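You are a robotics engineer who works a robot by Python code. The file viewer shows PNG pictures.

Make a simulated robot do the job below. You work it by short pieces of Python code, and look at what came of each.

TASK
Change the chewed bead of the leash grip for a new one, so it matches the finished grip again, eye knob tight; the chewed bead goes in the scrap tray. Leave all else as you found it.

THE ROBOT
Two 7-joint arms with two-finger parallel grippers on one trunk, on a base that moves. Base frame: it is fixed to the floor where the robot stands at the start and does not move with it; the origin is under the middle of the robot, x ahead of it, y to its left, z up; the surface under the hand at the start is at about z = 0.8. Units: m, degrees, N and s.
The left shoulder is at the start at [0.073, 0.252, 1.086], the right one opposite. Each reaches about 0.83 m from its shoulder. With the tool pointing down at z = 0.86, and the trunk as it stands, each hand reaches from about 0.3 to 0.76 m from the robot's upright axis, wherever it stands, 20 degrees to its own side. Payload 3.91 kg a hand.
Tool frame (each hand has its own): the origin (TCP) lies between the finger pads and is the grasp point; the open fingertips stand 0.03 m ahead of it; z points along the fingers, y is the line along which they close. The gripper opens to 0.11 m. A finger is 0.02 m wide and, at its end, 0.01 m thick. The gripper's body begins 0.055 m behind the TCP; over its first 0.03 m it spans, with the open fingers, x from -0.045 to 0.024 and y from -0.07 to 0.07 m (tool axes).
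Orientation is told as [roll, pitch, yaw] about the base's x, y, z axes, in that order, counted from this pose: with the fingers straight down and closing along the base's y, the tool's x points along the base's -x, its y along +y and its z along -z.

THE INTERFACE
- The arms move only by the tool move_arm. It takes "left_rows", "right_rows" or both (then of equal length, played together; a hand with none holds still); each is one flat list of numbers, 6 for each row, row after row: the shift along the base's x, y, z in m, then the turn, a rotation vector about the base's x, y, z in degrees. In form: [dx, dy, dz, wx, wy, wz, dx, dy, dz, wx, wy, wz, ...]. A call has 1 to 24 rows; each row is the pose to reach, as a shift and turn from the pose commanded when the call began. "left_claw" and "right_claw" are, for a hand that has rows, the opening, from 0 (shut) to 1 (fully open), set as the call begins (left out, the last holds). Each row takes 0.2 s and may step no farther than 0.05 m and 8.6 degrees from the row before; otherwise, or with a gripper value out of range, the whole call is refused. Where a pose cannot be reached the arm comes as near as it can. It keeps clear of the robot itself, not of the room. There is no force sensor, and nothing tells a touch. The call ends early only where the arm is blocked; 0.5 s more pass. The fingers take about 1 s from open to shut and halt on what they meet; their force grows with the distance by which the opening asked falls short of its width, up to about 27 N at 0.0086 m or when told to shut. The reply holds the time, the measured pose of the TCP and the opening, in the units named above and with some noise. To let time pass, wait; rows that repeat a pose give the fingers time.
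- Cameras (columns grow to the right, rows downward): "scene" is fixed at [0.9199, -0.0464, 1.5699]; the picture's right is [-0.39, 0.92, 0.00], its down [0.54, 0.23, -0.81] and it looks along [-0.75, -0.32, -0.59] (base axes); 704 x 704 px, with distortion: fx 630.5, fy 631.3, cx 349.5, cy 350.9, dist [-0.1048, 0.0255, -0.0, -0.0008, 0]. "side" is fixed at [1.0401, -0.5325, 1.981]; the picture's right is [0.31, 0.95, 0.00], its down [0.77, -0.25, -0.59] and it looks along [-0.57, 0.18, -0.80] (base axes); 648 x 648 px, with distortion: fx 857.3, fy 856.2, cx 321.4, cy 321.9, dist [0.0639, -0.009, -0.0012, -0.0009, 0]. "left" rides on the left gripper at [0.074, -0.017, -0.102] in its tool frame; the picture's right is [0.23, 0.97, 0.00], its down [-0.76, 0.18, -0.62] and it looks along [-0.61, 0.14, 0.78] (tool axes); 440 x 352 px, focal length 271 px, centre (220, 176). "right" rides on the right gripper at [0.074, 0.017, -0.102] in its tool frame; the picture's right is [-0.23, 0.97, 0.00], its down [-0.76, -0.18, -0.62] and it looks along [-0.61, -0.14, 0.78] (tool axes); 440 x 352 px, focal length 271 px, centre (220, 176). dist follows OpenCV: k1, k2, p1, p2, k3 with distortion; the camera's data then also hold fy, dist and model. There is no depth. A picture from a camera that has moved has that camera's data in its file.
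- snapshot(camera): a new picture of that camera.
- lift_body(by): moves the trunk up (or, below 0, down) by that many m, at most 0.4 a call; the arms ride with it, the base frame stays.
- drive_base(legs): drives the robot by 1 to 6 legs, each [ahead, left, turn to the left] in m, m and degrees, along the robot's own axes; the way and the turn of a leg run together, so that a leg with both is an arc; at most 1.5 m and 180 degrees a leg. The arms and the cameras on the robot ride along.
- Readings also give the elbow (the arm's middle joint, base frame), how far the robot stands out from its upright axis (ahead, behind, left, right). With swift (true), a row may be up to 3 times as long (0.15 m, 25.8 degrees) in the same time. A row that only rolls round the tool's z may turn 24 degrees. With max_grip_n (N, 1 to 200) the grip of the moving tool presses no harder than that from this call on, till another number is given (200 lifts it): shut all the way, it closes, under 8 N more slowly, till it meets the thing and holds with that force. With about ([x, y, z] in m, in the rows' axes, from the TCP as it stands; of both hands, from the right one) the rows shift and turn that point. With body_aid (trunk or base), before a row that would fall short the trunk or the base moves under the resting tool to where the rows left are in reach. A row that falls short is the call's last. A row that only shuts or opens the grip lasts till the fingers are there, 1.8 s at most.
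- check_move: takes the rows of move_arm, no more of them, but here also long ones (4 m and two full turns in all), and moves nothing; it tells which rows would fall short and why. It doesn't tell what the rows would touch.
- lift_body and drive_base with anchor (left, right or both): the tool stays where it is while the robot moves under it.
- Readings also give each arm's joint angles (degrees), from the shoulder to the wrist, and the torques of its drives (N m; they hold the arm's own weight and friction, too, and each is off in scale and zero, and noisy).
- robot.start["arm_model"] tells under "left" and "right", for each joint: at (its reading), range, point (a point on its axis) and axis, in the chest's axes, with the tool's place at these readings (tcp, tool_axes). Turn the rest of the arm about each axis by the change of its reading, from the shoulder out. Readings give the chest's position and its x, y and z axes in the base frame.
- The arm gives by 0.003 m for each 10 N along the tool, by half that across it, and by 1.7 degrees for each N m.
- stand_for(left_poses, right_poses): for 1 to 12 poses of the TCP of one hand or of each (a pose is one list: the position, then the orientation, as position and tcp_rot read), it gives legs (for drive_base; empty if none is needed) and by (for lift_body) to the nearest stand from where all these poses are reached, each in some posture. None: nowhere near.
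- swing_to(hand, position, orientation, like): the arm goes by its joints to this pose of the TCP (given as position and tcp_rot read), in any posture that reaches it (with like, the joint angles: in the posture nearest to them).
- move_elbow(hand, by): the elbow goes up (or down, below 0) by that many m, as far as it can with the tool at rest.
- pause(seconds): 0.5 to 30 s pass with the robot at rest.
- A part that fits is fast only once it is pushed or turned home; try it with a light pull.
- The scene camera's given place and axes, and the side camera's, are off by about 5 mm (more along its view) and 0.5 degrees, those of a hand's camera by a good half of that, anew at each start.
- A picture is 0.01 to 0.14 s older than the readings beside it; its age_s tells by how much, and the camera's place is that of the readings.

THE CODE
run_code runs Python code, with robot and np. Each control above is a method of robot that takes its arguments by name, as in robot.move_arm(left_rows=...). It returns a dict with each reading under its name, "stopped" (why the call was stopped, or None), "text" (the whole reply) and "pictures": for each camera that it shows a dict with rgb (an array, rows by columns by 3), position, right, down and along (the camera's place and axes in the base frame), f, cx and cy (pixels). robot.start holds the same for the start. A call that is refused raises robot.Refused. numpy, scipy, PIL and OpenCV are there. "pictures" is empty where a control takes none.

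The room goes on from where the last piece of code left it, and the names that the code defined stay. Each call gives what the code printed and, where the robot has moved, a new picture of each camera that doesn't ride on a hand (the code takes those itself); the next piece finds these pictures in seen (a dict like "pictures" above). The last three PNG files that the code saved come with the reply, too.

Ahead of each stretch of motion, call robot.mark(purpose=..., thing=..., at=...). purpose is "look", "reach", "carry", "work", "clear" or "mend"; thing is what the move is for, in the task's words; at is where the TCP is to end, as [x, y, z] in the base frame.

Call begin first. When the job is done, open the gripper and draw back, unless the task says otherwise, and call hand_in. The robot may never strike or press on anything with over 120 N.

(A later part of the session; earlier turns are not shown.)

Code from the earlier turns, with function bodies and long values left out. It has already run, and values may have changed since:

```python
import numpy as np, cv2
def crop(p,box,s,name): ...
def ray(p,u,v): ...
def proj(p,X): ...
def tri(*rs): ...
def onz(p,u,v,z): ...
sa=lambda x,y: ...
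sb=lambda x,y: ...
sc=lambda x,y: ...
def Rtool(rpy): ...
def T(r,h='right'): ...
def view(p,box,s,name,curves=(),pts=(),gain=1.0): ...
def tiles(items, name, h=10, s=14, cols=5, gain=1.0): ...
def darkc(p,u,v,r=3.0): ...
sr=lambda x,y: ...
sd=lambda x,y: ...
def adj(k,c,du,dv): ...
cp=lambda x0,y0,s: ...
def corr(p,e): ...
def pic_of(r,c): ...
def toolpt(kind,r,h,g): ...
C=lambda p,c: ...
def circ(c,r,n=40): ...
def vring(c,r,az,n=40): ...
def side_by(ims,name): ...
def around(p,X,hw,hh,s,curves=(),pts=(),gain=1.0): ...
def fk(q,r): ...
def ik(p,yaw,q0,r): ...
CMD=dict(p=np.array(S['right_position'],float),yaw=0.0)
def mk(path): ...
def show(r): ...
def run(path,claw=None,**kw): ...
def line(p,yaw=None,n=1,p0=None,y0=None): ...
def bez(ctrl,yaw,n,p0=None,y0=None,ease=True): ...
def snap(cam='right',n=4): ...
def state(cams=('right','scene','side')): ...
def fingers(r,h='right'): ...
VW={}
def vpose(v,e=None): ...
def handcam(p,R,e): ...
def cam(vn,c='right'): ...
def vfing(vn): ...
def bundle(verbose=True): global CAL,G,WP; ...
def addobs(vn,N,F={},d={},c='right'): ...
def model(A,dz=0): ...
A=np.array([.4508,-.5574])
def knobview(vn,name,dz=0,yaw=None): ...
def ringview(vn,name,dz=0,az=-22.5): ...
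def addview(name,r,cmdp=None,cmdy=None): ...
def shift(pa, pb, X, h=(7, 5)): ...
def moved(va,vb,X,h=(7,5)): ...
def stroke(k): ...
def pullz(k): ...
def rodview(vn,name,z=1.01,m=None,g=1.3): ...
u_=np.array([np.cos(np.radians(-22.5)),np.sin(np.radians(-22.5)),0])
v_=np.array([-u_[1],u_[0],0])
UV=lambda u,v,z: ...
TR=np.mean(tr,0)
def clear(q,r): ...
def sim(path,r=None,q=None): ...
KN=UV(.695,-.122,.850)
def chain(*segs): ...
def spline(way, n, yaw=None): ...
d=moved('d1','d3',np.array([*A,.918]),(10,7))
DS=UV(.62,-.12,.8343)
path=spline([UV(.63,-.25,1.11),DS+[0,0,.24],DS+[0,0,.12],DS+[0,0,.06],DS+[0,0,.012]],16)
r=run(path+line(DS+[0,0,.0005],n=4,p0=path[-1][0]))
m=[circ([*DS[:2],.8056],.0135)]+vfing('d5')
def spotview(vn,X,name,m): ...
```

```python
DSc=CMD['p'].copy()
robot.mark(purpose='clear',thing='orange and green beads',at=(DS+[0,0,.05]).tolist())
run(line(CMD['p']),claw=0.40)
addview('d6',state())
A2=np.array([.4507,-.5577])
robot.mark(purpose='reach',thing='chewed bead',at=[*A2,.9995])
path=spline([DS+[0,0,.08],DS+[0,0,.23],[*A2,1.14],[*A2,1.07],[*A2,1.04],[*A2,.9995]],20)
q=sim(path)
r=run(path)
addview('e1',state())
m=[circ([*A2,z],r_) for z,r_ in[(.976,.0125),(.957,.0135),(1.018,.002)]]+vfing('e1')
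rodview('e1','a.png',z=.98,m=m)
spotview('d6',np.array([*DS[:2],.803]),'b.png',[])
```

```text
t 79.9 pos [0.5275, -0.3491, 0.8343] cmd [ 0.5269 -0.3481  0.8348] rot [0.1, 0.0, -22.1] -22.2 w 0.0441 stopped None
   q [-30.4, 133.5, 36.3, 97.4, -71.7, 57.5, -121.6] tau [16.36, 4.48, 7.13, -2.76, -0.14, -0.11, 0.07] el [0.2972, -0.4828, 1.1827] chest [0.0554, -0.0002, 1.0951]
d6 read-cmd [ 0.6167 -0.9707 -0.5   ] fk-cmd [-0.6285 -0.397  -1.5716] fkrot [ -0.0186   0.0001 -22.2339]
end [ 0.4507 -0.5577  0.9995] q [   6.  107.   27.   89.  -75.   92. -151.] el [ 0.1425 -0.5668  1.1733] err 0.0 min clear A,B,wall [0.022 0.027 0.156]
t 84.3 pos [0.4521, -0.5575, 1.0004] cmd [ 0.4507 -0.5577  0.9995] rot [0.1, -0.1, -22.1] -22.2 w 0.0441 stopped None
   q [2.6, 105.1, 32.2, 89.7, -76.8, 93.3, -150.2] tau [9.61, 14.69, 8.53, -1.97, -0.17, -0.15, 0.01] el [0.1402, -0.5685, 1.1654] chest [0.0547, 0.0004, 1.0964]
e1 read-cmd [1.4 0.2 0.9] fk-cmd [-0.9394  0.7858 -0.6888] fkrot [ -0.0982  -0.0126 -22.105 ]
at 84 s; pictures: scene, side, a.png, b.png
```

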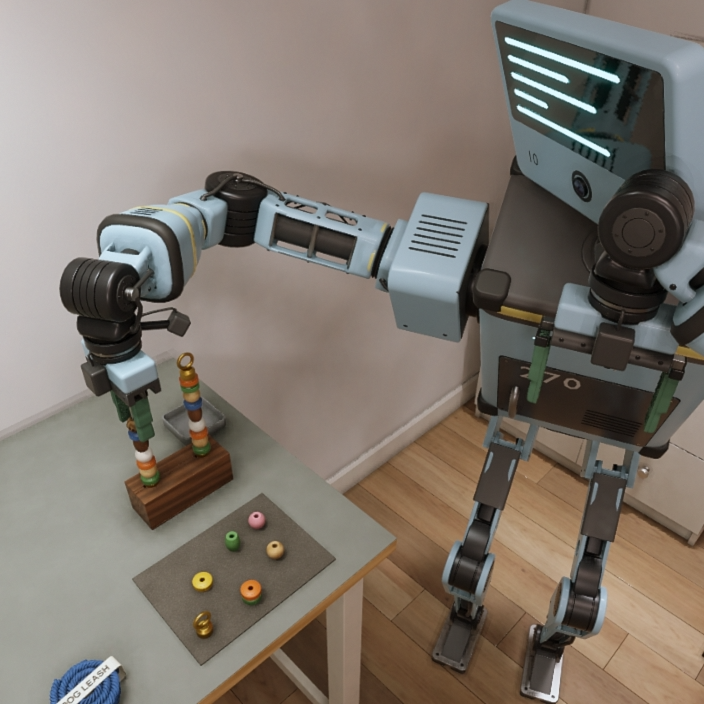

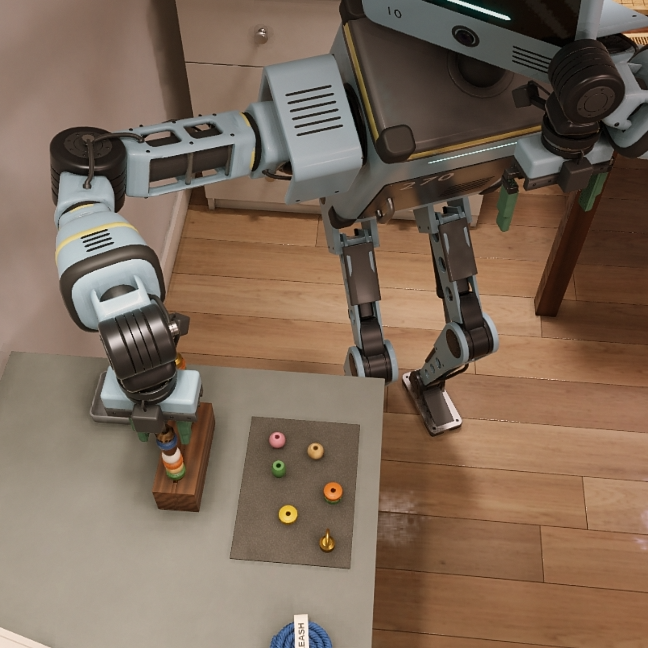

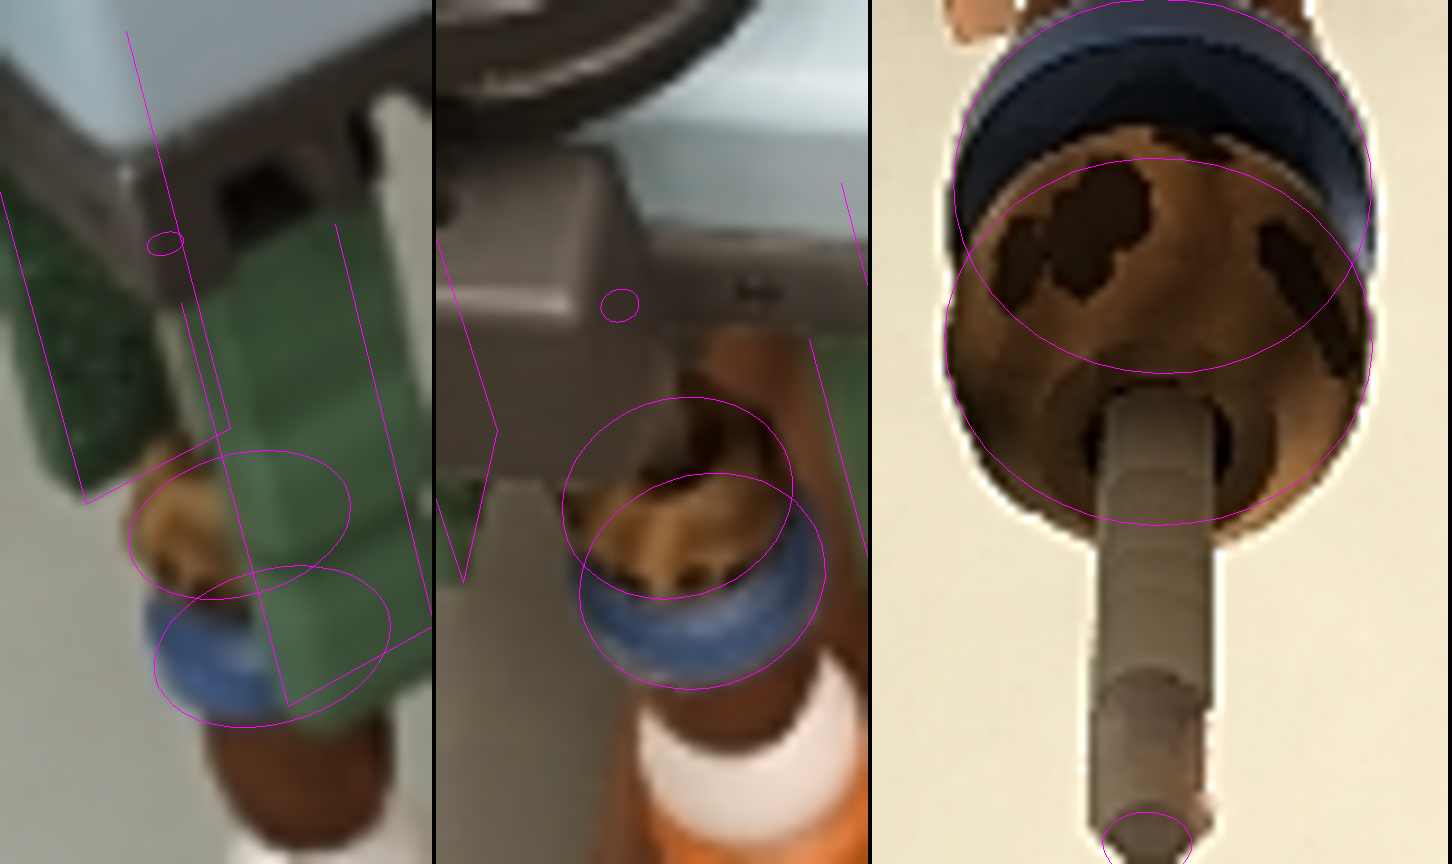

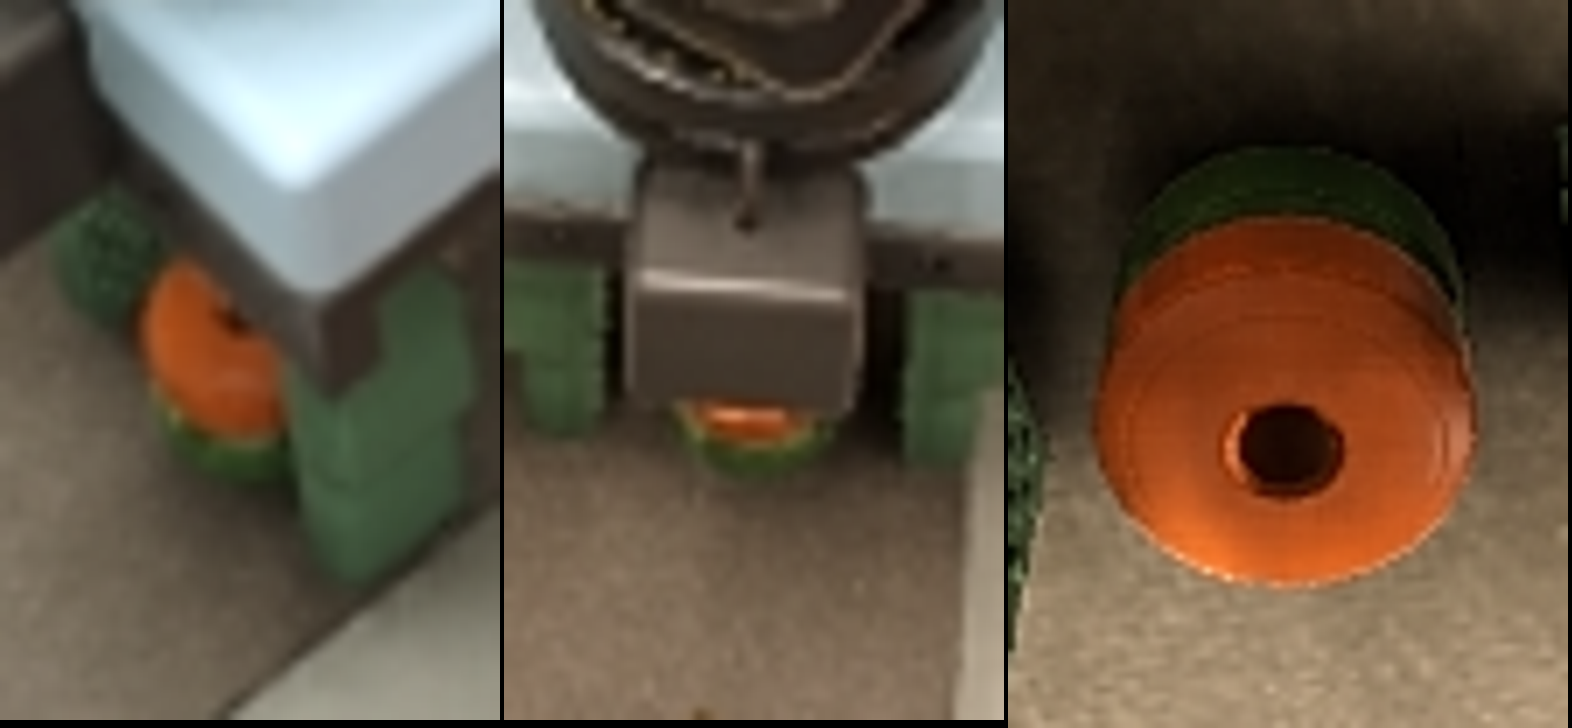

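```python
run(line(CMD['p']),claw=0)
addview('e2',state())
robot.mark(purpose='carry',thing='chewed bead: into the scrap tray',at=[*TR[:2],.841])
run(line([*A2,1.014],n=3))
addview('e3',state())
d=moved('e1','e3',np.array([*A,.918]),(10,7));print(d)
assert abs(d[0][2])<1.0
run(bez([[*A2,1.085]],-22.2,6))
addview('e4',state())
rodview('e4','b.png',z=1.01,m=[circ([*A2,1.018],.002),circ([*A2,.9645],.004)])
TP=np.array([*TR[:2],.841])
path=spline([UV(.62,-.42,1.11),UV(.50,-.47,1.10),TP+[0,0,.16],TP+[0,0,.08]],13,yaw=-40)
q=sim(path);q=sim(line(TP,n=5,p0=path[-1][0],y0=-40),q=q)
print(robot.check_move(right_rows=mk(path+line(TP,n=5,p0=path[-1][0],y0=-40)))['text'])
trm=[np.array([UV(a,b,.82) for a,b in[(.44,-.504),(.44,-.42),(.524,-.42),(.524,-.504),(.44,-.504)]]),circ([*TR[:2],.803],.0125)]
side_by([around(cam('e4',c),TR,45,45,6,trm) for c in('scene','side')]+[around(cam('s2'),TR,45,45,6,trm)],'a.png')
```

```text
t 85.1 pos [0.452, -0.5575, 1.0004] cmd [ 0.4507 -0.5577  0.9995] rot [0.1, -0.1, -22.1] -22.2 w 0.0231 stopped None
   q [2.6, 105.1, 32.2, 89.6, -76.8, 93.2, -150.2] tau [9.95, 14.82, 8.32, -1.7, -0.14, -0.04, 0.08] el [0.1402, -0.5685, 1.1654] chest [0.0547, 0.0005, 1.0964]
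e2 read-cmd [1.3 0.2 0.9] fk-cmd [-0.5273  0.4331 -0.5686] fkrot [ -0.0322  -0.1166 -22.2021]
t 86.0 pos [0.4508, -0.5571, 1.0147] cmd [ 0.4507 -0.5577  1.014 ] rot [0.1, -0.1, -22.1] -22.2 w 0.0231 stopped None
   q [3.8, 105.8, 32.6, 88.8, -76.0, 94.9, -150.4] tau [9.69, 15.24, 8.18, -2.04, -0.02, -0.06, 0.04] el [0.1455, -0.5711, 1.1693] chest [0.0547, 0.0005, 1.0964]
e3 read-cmd [0.1 0.6 0.7] fk-cmd [-1.3418  0.3454 -0.5353] fkrot [  0.0347  -0.0721 -22.3037]
(array([-0.03,  0.06,  0.38]), [[-0.0, -0.2], [-0.0, -0.15]])
t 87.7 pos [0.4508, -0.5573, 1.0845] cmd [ 0.4507 -0.5577  1.085 ] rot [0.1, -0.1, -22.1] -22.2 w 0.0231 stopped None
   q [7.4, 111.4, 34.6, 82.7, -71.5, 101.6, -152.8] tau [9.61, 14.52, 7.63, -2.36, -0.21, -0.21, 0.08] el [0.149, -0.5562, 1.203] chest [0.0547, 0.0005, 1.0963]
e4 read-cmd [ 0.1  0.4 -0.5] fk-cmd [-1.4034  0.6564 -1.1242] fkrot [ -0.0511  -0.0677 -22.1055]
end [ 0.269  -0.6113  0.921 ] q [  81.  119.  -64.  111.  -76.   75. -145.] el [-0.0256 -0.5556  1.1846] err 0.0 min clear A,B,wall [0.103 0.035 0.102]
end [ 0.269  -0.6113  0.841 ] q [  79.  114.  -74.  111.  -82.   63. -143.] el [-0.0047 -0.5667  1.1666] err 0.0 min clear A,B,wall [0.103 0.035 0.1  ]
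every row is in reach
at 88 s; pictures: scene, side, b.png, a.png
```

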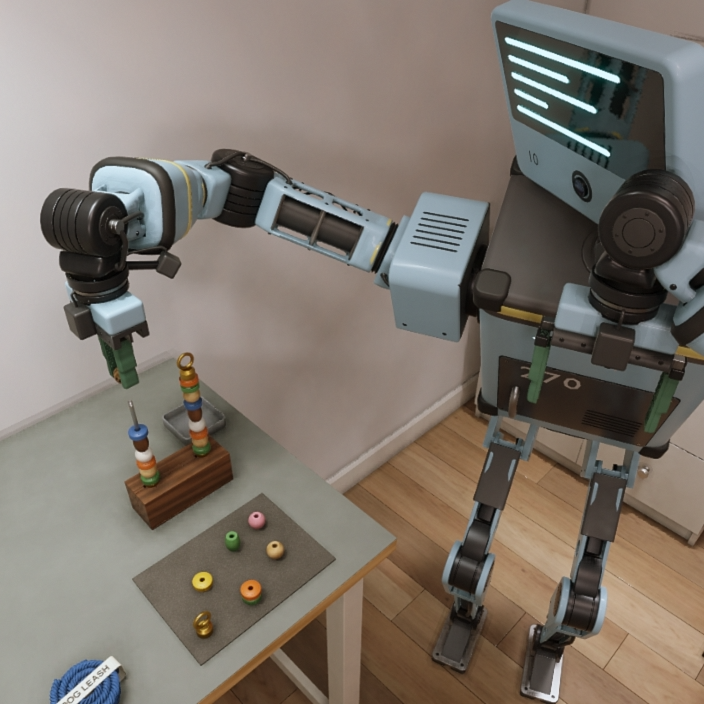

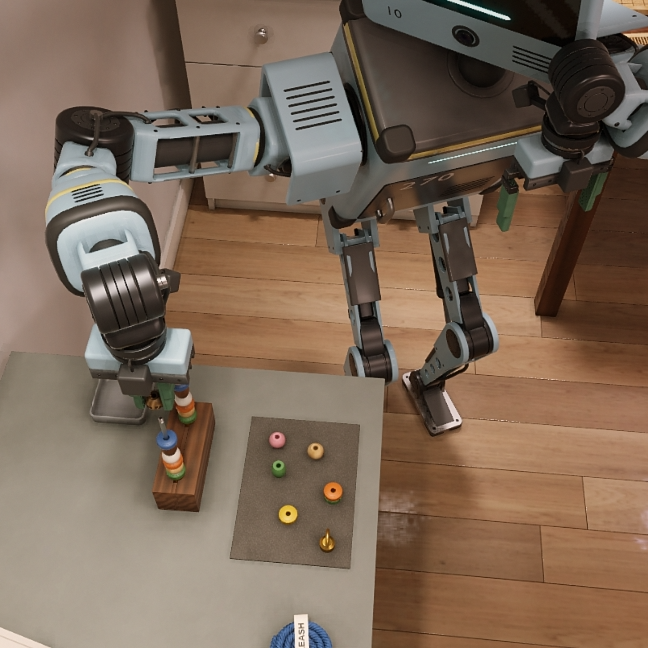

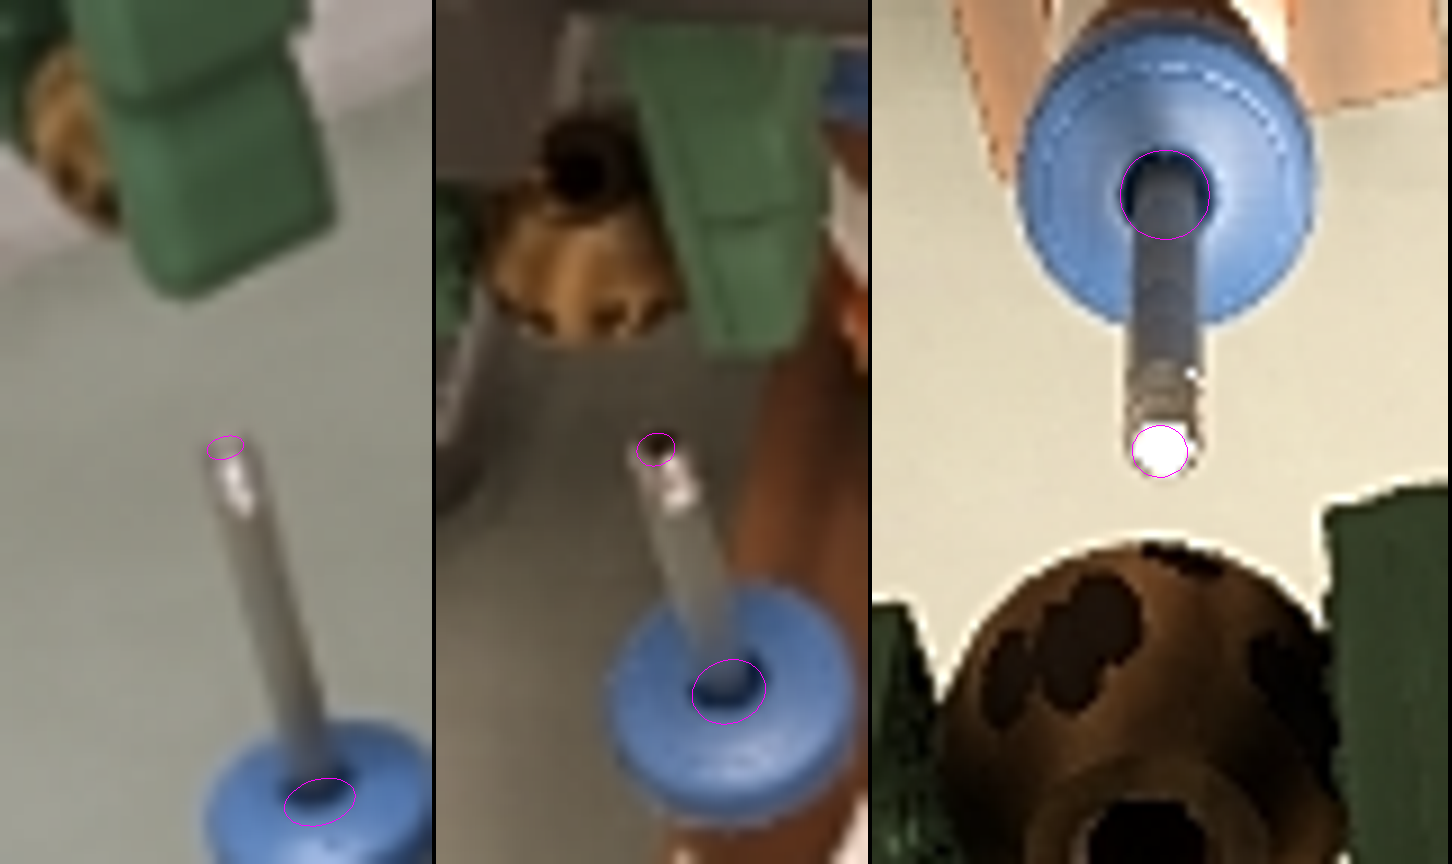

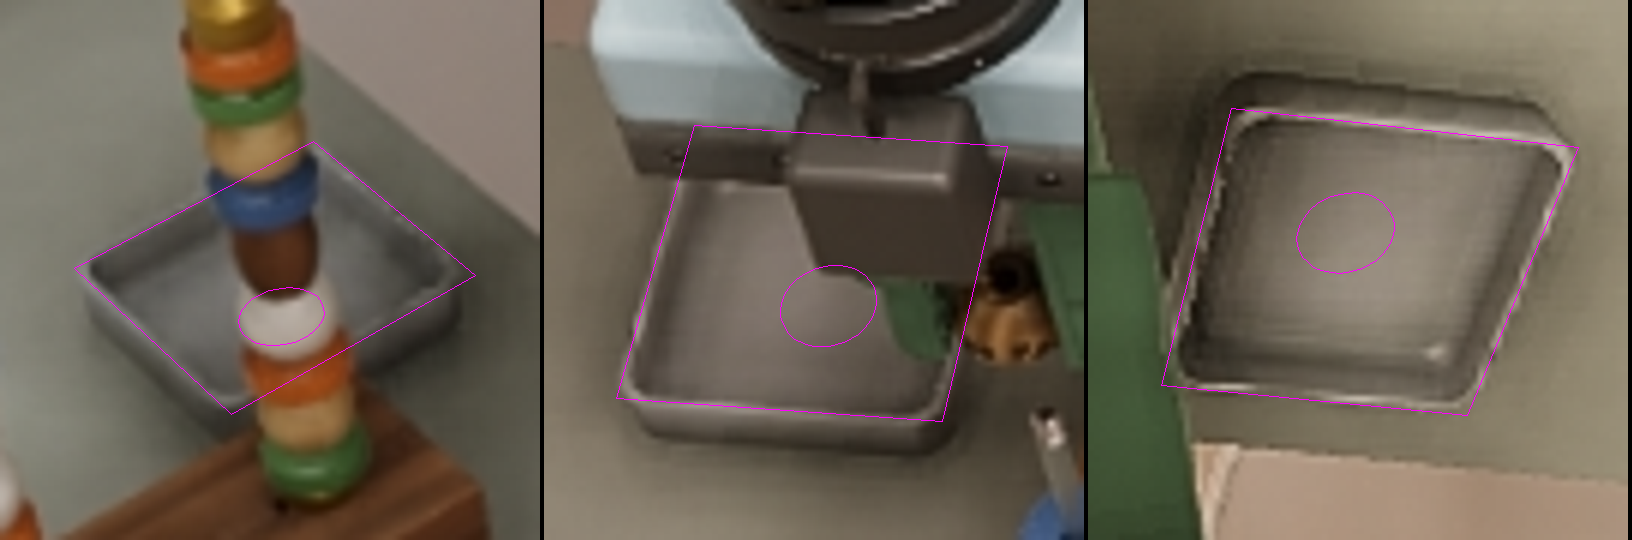

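```python
r=run(path)
print(clear(r['right_joint angles'],r))
q=sim(line(TP,n=4))
assert clear(q,r).min()>.02
r=run(bez([TP-[0,0,.001]],-40,6))
addview('e5',state())
side_by([around(cam('e5',c),TR,45,45,6,trm,gain=1.3) for c in('scene','side')]+[around(cam('e5'),TR,90,90,3,trm,gain=1.3)],'a.png')
```

```text
t 91.2 pos [0.2701, -0.6119, 0.9215] cmd [ 0.269  -0.6113  0.921 ] rot [-0.1, 0.1, -40.2] -40.0 w 0.0231 stopped None
   q [81.3, 119.2, -63.6, 111.4, -76.1, 75.2, -145.1] tau [0.79, 11.48, 7.72, -1.6, -0.21, -0.05, 0.05] el [-0.0252, -0.5552, 1.1846] chest [0.0555, -0.001, 1.0952]
[0.1033 0.036  0.1008]
end [ 0.269  -0.6113  0.841 ] q [  79.  115.  -74.  111.  -82.   63. -143.] el [-0.0053 -0.5677  1.1658] err 0.0 min clear A,B,wall [0.103 0.035 0.098]
t 92.8 pos [0.2683, -0.6113, 0.8394] cmd [ 0.269  -0.6113  0.84  ] rot [-0.1, 0.1, -40.2] -40.0 w 0.0231 stopped None
   q [79.3, 114.4, -74.1, 110.8, -82.1, 63.5, -143.0] tau [1.34, 12.49, 7.24, -1.23, -0.17, -0.16, 0.17] el [-0.0023, -0.5673, 1.1645] chest [0.0557, -0.0011, 1.095]
e5 read-cmd [-0.7276 -0.0372 -0.6   ] fk-cmd [-0.0041 -1.2784  0.4389] fkrot [ -0.0843   0.134  -40.0903]
at 93 s; pictures: scene, side, a.png
```

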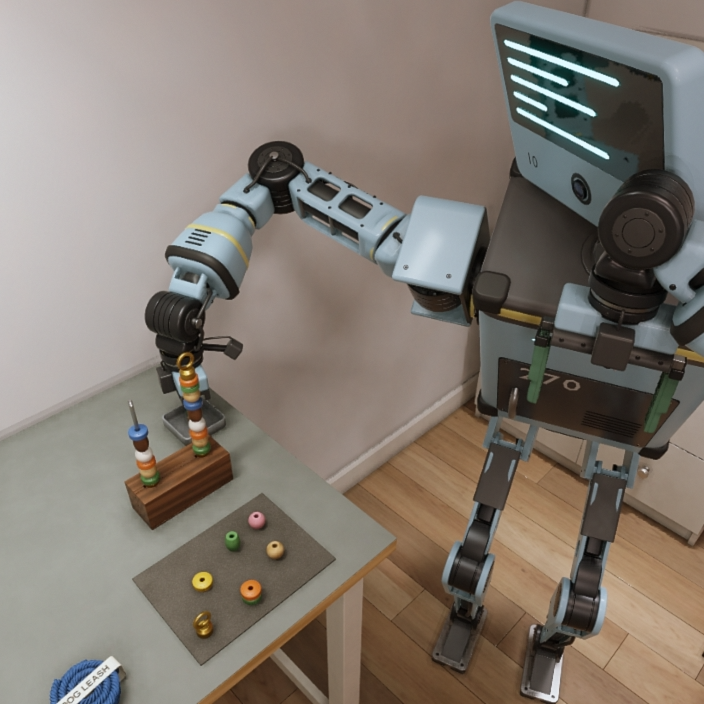

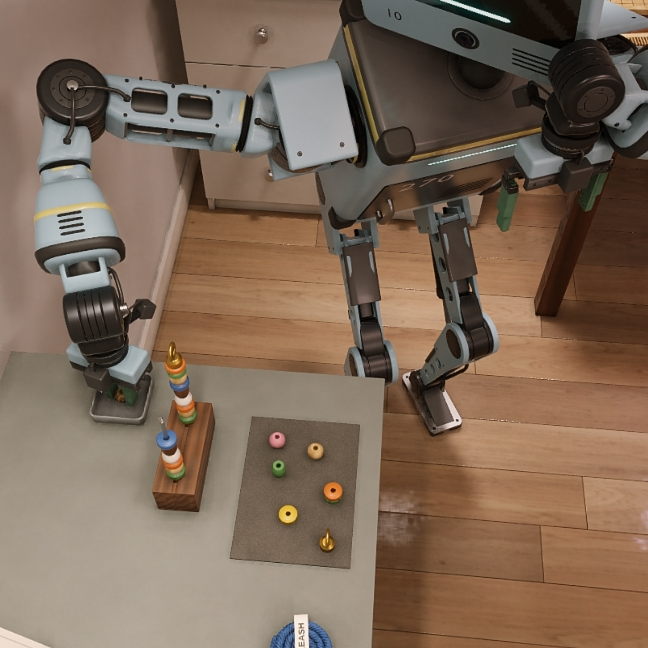

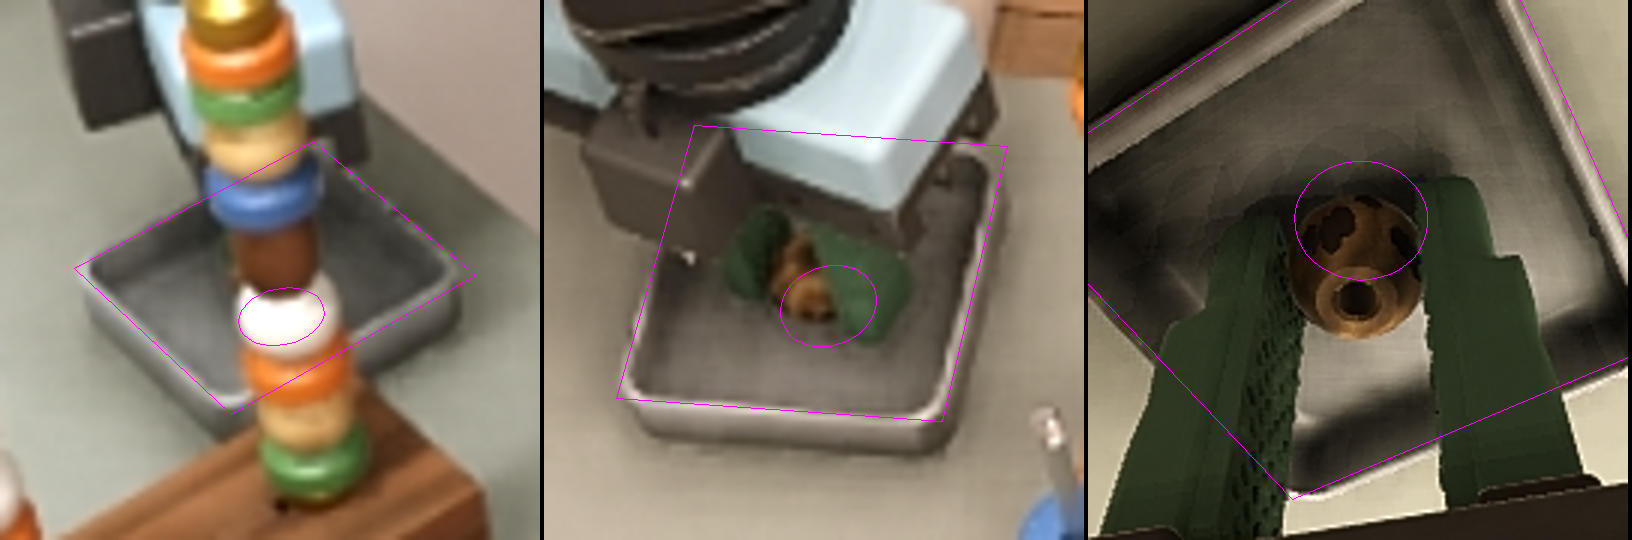

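```python
run(line(CMD['p']-[0,0,.002]))
robot.mark(purpose='clear',thing='chewed bead',at=(TP+[0,0,.06]).tolist())
run(line(CMD['p']),claw=0.31)
WB=np.array([*WP['hwood'][:2],.837])
robot.mark(purpose='reach',thing='new round wooden bead',at=WB.tolist())
path=spline([TP+[0,0,.10],TP+[0,0,.25],UV(.485,-.42,1.135),UV(.53,-.22,1.135),WB+[0,0,.22],WB+[0,0,.12],WB+[0,0,.05]],23,yaw=-22.2)
print(np.array([[p@u_,p@v_,p[2]] for p,_ in path]).round(3).tolist())
q=sim(path);q=sim(line(WB,n=4,p0=path[-1][0],y0=-22.2),q=q)
print(robot.check_move(right_rows=mk(path))['text'])
```

```text
t 93.2 pos [0.2692, -0.6106, 0.8396] cmd [ 0.269  -0.6113  0.838 ] rot [-0.1, 0.1, -40.2] -40.0 w 0.0231 stopped None
   q [79.1, 114.3, -74.3, 110.8, -82.3, 63.2, -142.9] tau [1.2, 11.9, 7.53, -1.7, -0.13, -0.14, 0.03] el [-0.0023, -0.5673, 1.1645] chest [0.0556, -0.0011, 1.095]
t 93.8 pos [0.2691, -0.6105, 0.8396] cmd [ 0.269  -0.6113  0.838 ] rot [-0.1, 0.1, -40.2] -40.0 w 0.0343 stopped None
   q [79.1, 114.3, -74.3, 110.8, -82.3, 63.2, -142.9] tau [1.97, 12.03, 7.44, -1.55, -0.16, -0.07, 0.04] el [-0.0023, -0.5673, 1.1645] chest [0.0555, -0.001, 1.095]
[[0.482, -0.462, 0.849], [0.482, -0.462, 0.867], [0.482, -0.462, 0.889], [0.482, -0.462, 0.916], [0.482, -0.461, 0.948], [0.483, -0.461, 0.983], [0.483, -0.459, 1.021], [0.483, -0.455, 1.062], [0.484, -0.442, 1.102], [0.49, -0.406, 1.125], [0.499, -0.362, 1.132], [0.508, -0.318, 1.132], [0.518, -0.274, 1.129], [0.529, -0.233, 1.119], [0.539, -0.196, 1.099], [0.547, -0.172, 1.067], [0.551, -0.16, 1.032], [0.553, -0.155, 0.997], [0.553, -0.153, 0.965], [0.554, -0.152, 0.938], [0.554, -0.152, 0.916], [0.554, -0.152, 0.898], [0.554, -0.152, 0.887]]
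end [ 0.4534 -0.3521  0.887 ] q [  -7.  134.   17.  115.  -66.   52. -119.] el [ 0.2401 -0.4869  1.2549] err 0.0 min clear A,B,wall [0.103 0.035 0.098]
end [ 0.4534 -0.3521  0.837 ] q [ -15.  135.   17.  114.  -71.   46. -116.] el [ 0.2648 -0.4823  1.2338] err 0.0 min clear A,B,wall [0.111 0.054 0.27 ]
every row is in reach
at 94 s; pictures: scene, side
```

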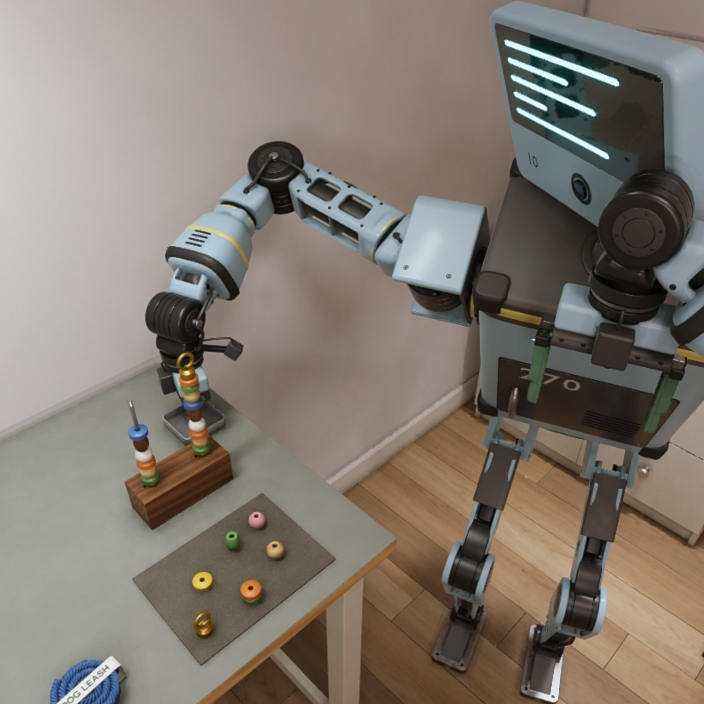

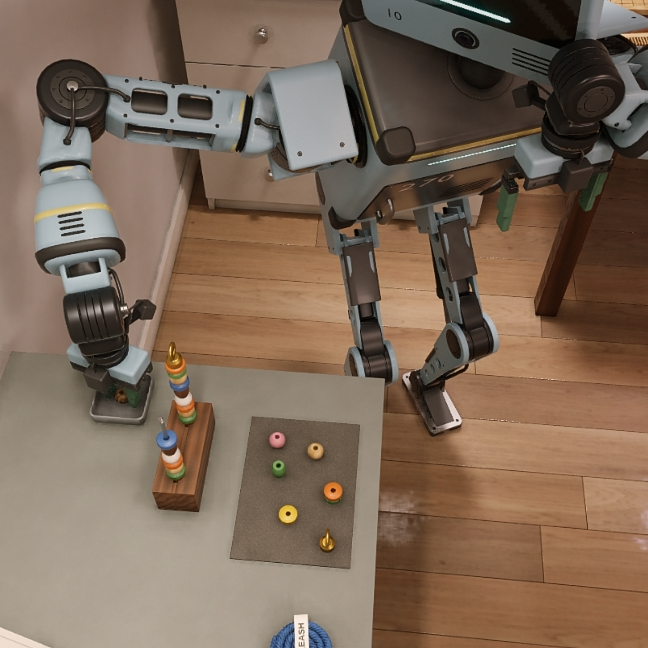

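```python
r=run(path)
print(clear(r['right_joint angles'],r))
addview('w1',state())
m=[circ([*WB[:2],.824],.004),circ([*WB[:2],.814],.0125),circ([*WP['hpink'][:2],.824],.004),circ(WP['hgreen'],.004)]
view(cam('w1'),(0,0,440,352),3,'a.png',m+vfing('w1'),gain=1.3)
spotview('w1',np.array([*WB[:2],.805]),'b.png',m)
```

```text
t 98.9 pos [0.453, -0.3531, 0.8868] cmd [ 0.4534 -0.3521  0.887 ] rot [-0.2, 0.0, -22.4] -22.2 w 0.0343 stopped None
   q [-7.6, 132.7, 18.0, 115.5, -67.7, 53.2, -118.5] tau [12.84, 7.63, 6.47, -3.07, -0.11, -0.13, 0.08] el [0.2373, -0.4917, 1.2532] chest [0.0561, -0.0, 1.0971]
[0.1114 0.0744 0.2638]
w1 read-cmd [-0.4208 -1.0159 -0.2   ] fk-cmd [-0.6986 -0.2131 -0.6724] fkrot [ -0.0804   0.0583 -22.302 ]
at 99 s; pictures: scene, side, a.png, b.png
```

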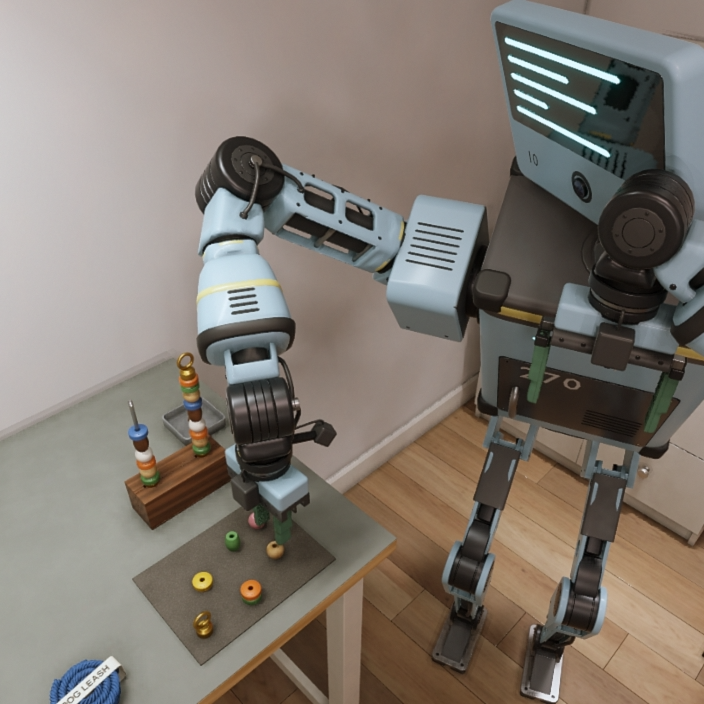

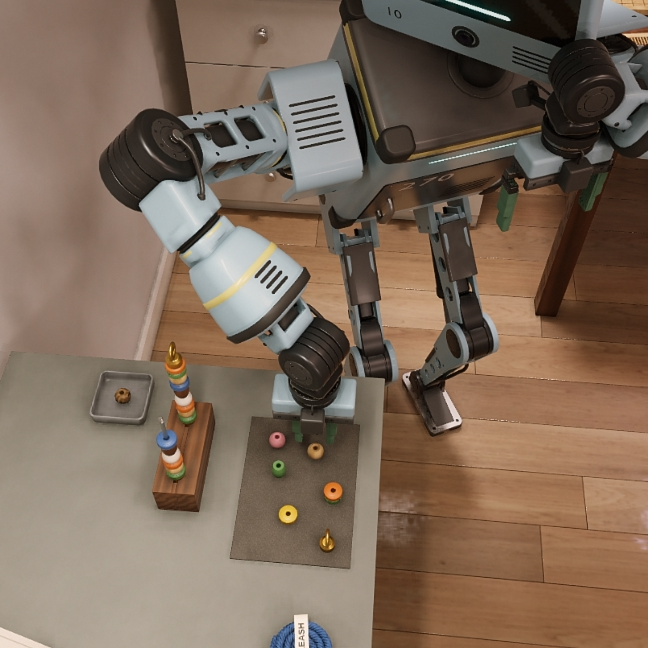

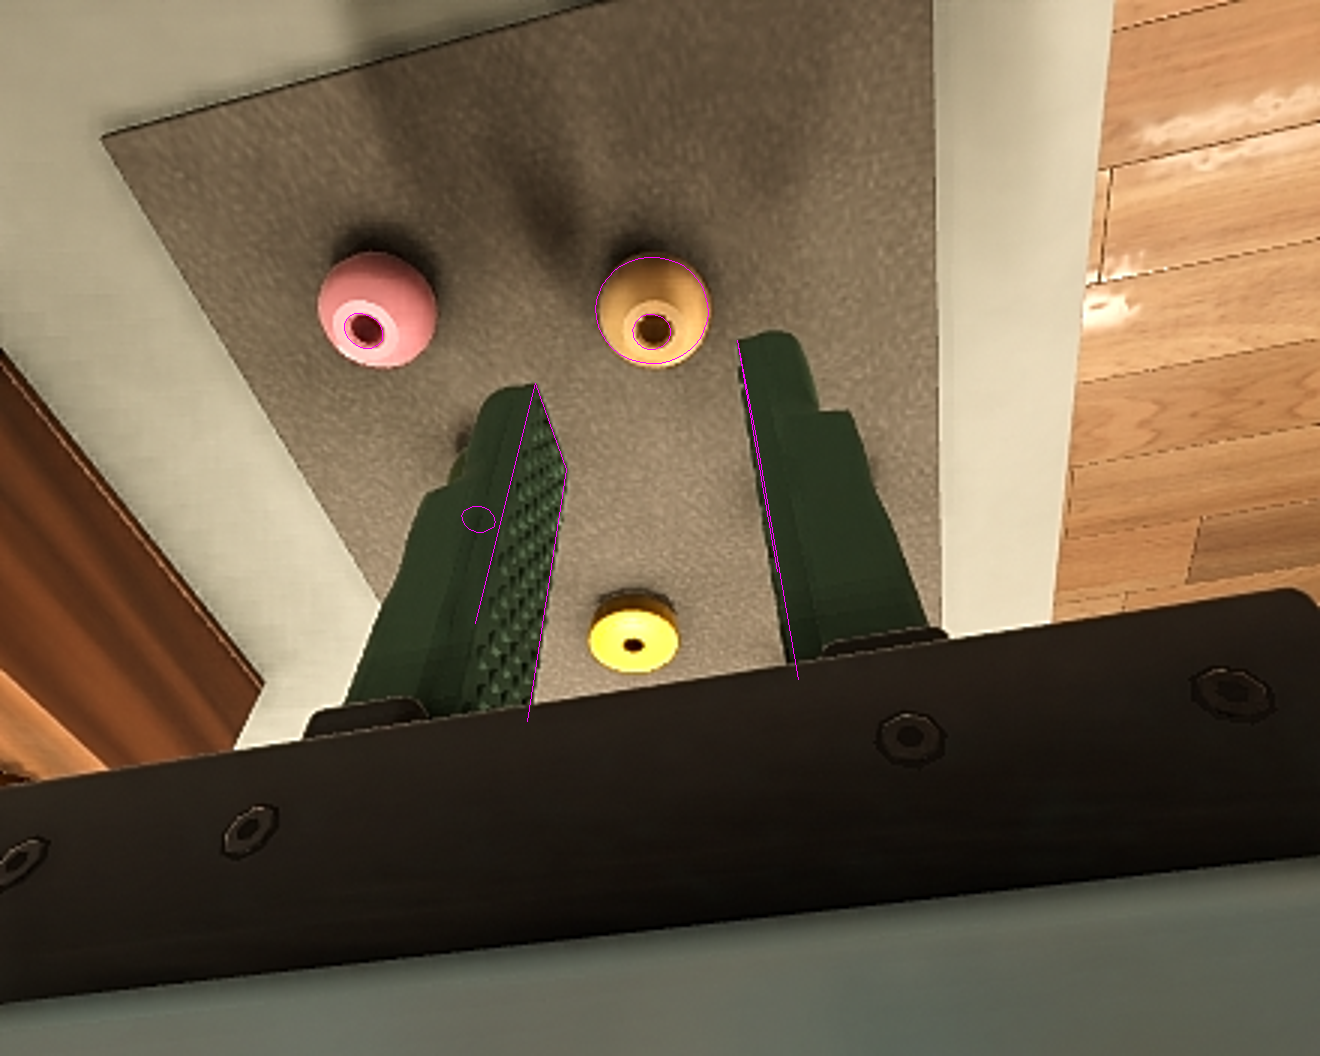

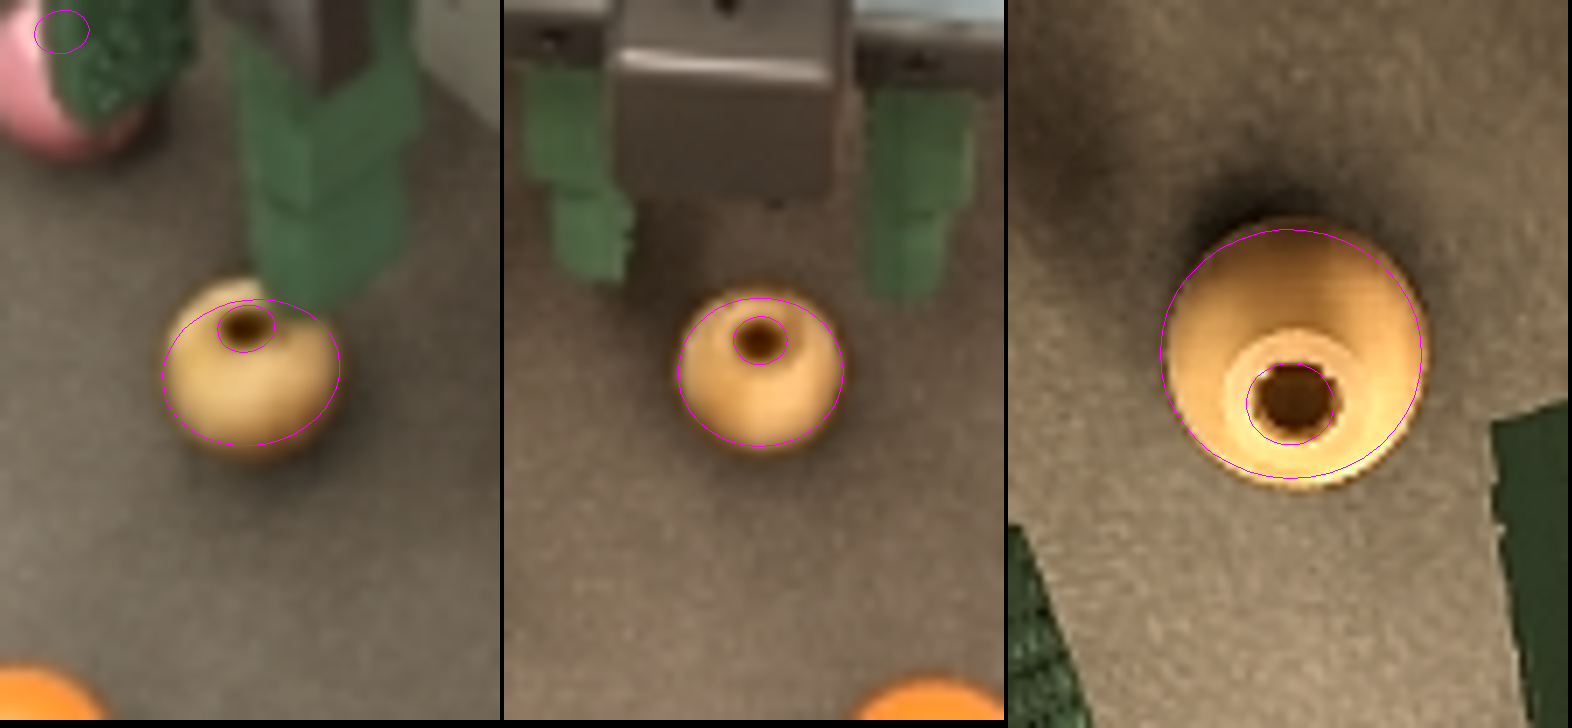

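```python
def holec(p,u,v,r=8):
    # centre of a dark hole: threshold, then ellipse of the region
    g=np.asarray(p['rgb'],np.float32).sum(2);s=6;h=int(r*1.6)+1
    w=cv2.warpAffine(g,np.array([[1/s,0,u-h],[0,1/s,v-h]]),(2*h*s,2*h*s),flags=cv2.INTER_CUBIC|cv2.WARP_INVERSE_MAP)
    ys,xs=np.mgrid[:2*h*s,:2*h*s];rr=np.hypot(xs-h*s,ys-h*s)/s
    th=(np.median(w[rr<r*.4])+np.median(w[(rr>r*1.15)&(rr<r*1.4)]))/2
    n,lab=cv2.connectedComponents(((w<th)&(rr<r*1.4)).astype(np.uint8));m=lab==lab[h*s,h*s]
    return u-h+xs[m].mean()/s,v-h+ys[m].mean()/s,np.sqrt(m.sum()/np.pi)/s
def intool(vn,X):
    p,R=vpose(VW[vn]);return R.T@(np.array(X)-p)
c=cam('w1');uv=holec(c,*proj(c,[*WB[:2],.824])[0],6);X=onz(c,*uv[:2],.8243);print(uv,X,intool('w1',X)*1000)
p,R=vpose(VW['w1']);tgt=CMD['p']+(X-p);tgt[2]=.837;print(tgt)
r=run(bez([tgt],-22.2,6))
addview('w2',state());print(clear(r['right_joint angles'],r))
c=cam('w2');uv=holec(c,*proj(c,X)[0],7.5);X2=onz(c,*uv[:2],.8243);print(uv,X2,intool('w2',X2)*1000)
spotview('w2',np.array([*WB[:2],.805]),'b.png',[circ(X2,.004),circ([*X2[:2],.814],.0125)]+vfing('w2'))
view(c,(140,80,300,200),8,'a.png',vfing('w2')+[circ([*X2[:2],.814],.0125)],gain=1.6)
```

```text
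(np.float64(217.8440035329646), np.float64(109.67381713898241), np.float64(5.794208405909045)) [ 0.4533 -0.3512  0.8243] [-0.0593  1.1698 62.2613]
[ 0.4538 -0.3511  0.837 ]
t 100.5 pos [0.4537, -0.351, 0.837] cmd [ 0.4538 -0.3511  0.837 ] rot [-0.2, 0.0, -22.4] -22.2 w 0.0343 stopped None
   q [-15.3, 134.3, 17.7, 114.3, -72.3, 46.6, -115.4] tau [13.34, 7.53, 6.25, -2.49, -0.24, -0.17, 0.16] el [0.2657, -0.4849, 1.2319] chest [0.0561, -0.0, 1.0971]
w2 read-cmd [-0.1278  0.0811  0.    ] fk-cmd [0.8952 0.2183 1.026 ] fkrot [  0.0034  -0.0805 -22.3691]
[0.1126 0.0542 0.2795]
(np.float64(214.10172620405928), np.float64(151.95508579597634), np.float64(6.976105275939322)) [ 0.4538 -0.3512  0.8243] [ 0.3947 -0.4348 13.3663]
at 100 s; pictures: scene, side, b.png, a.png
```

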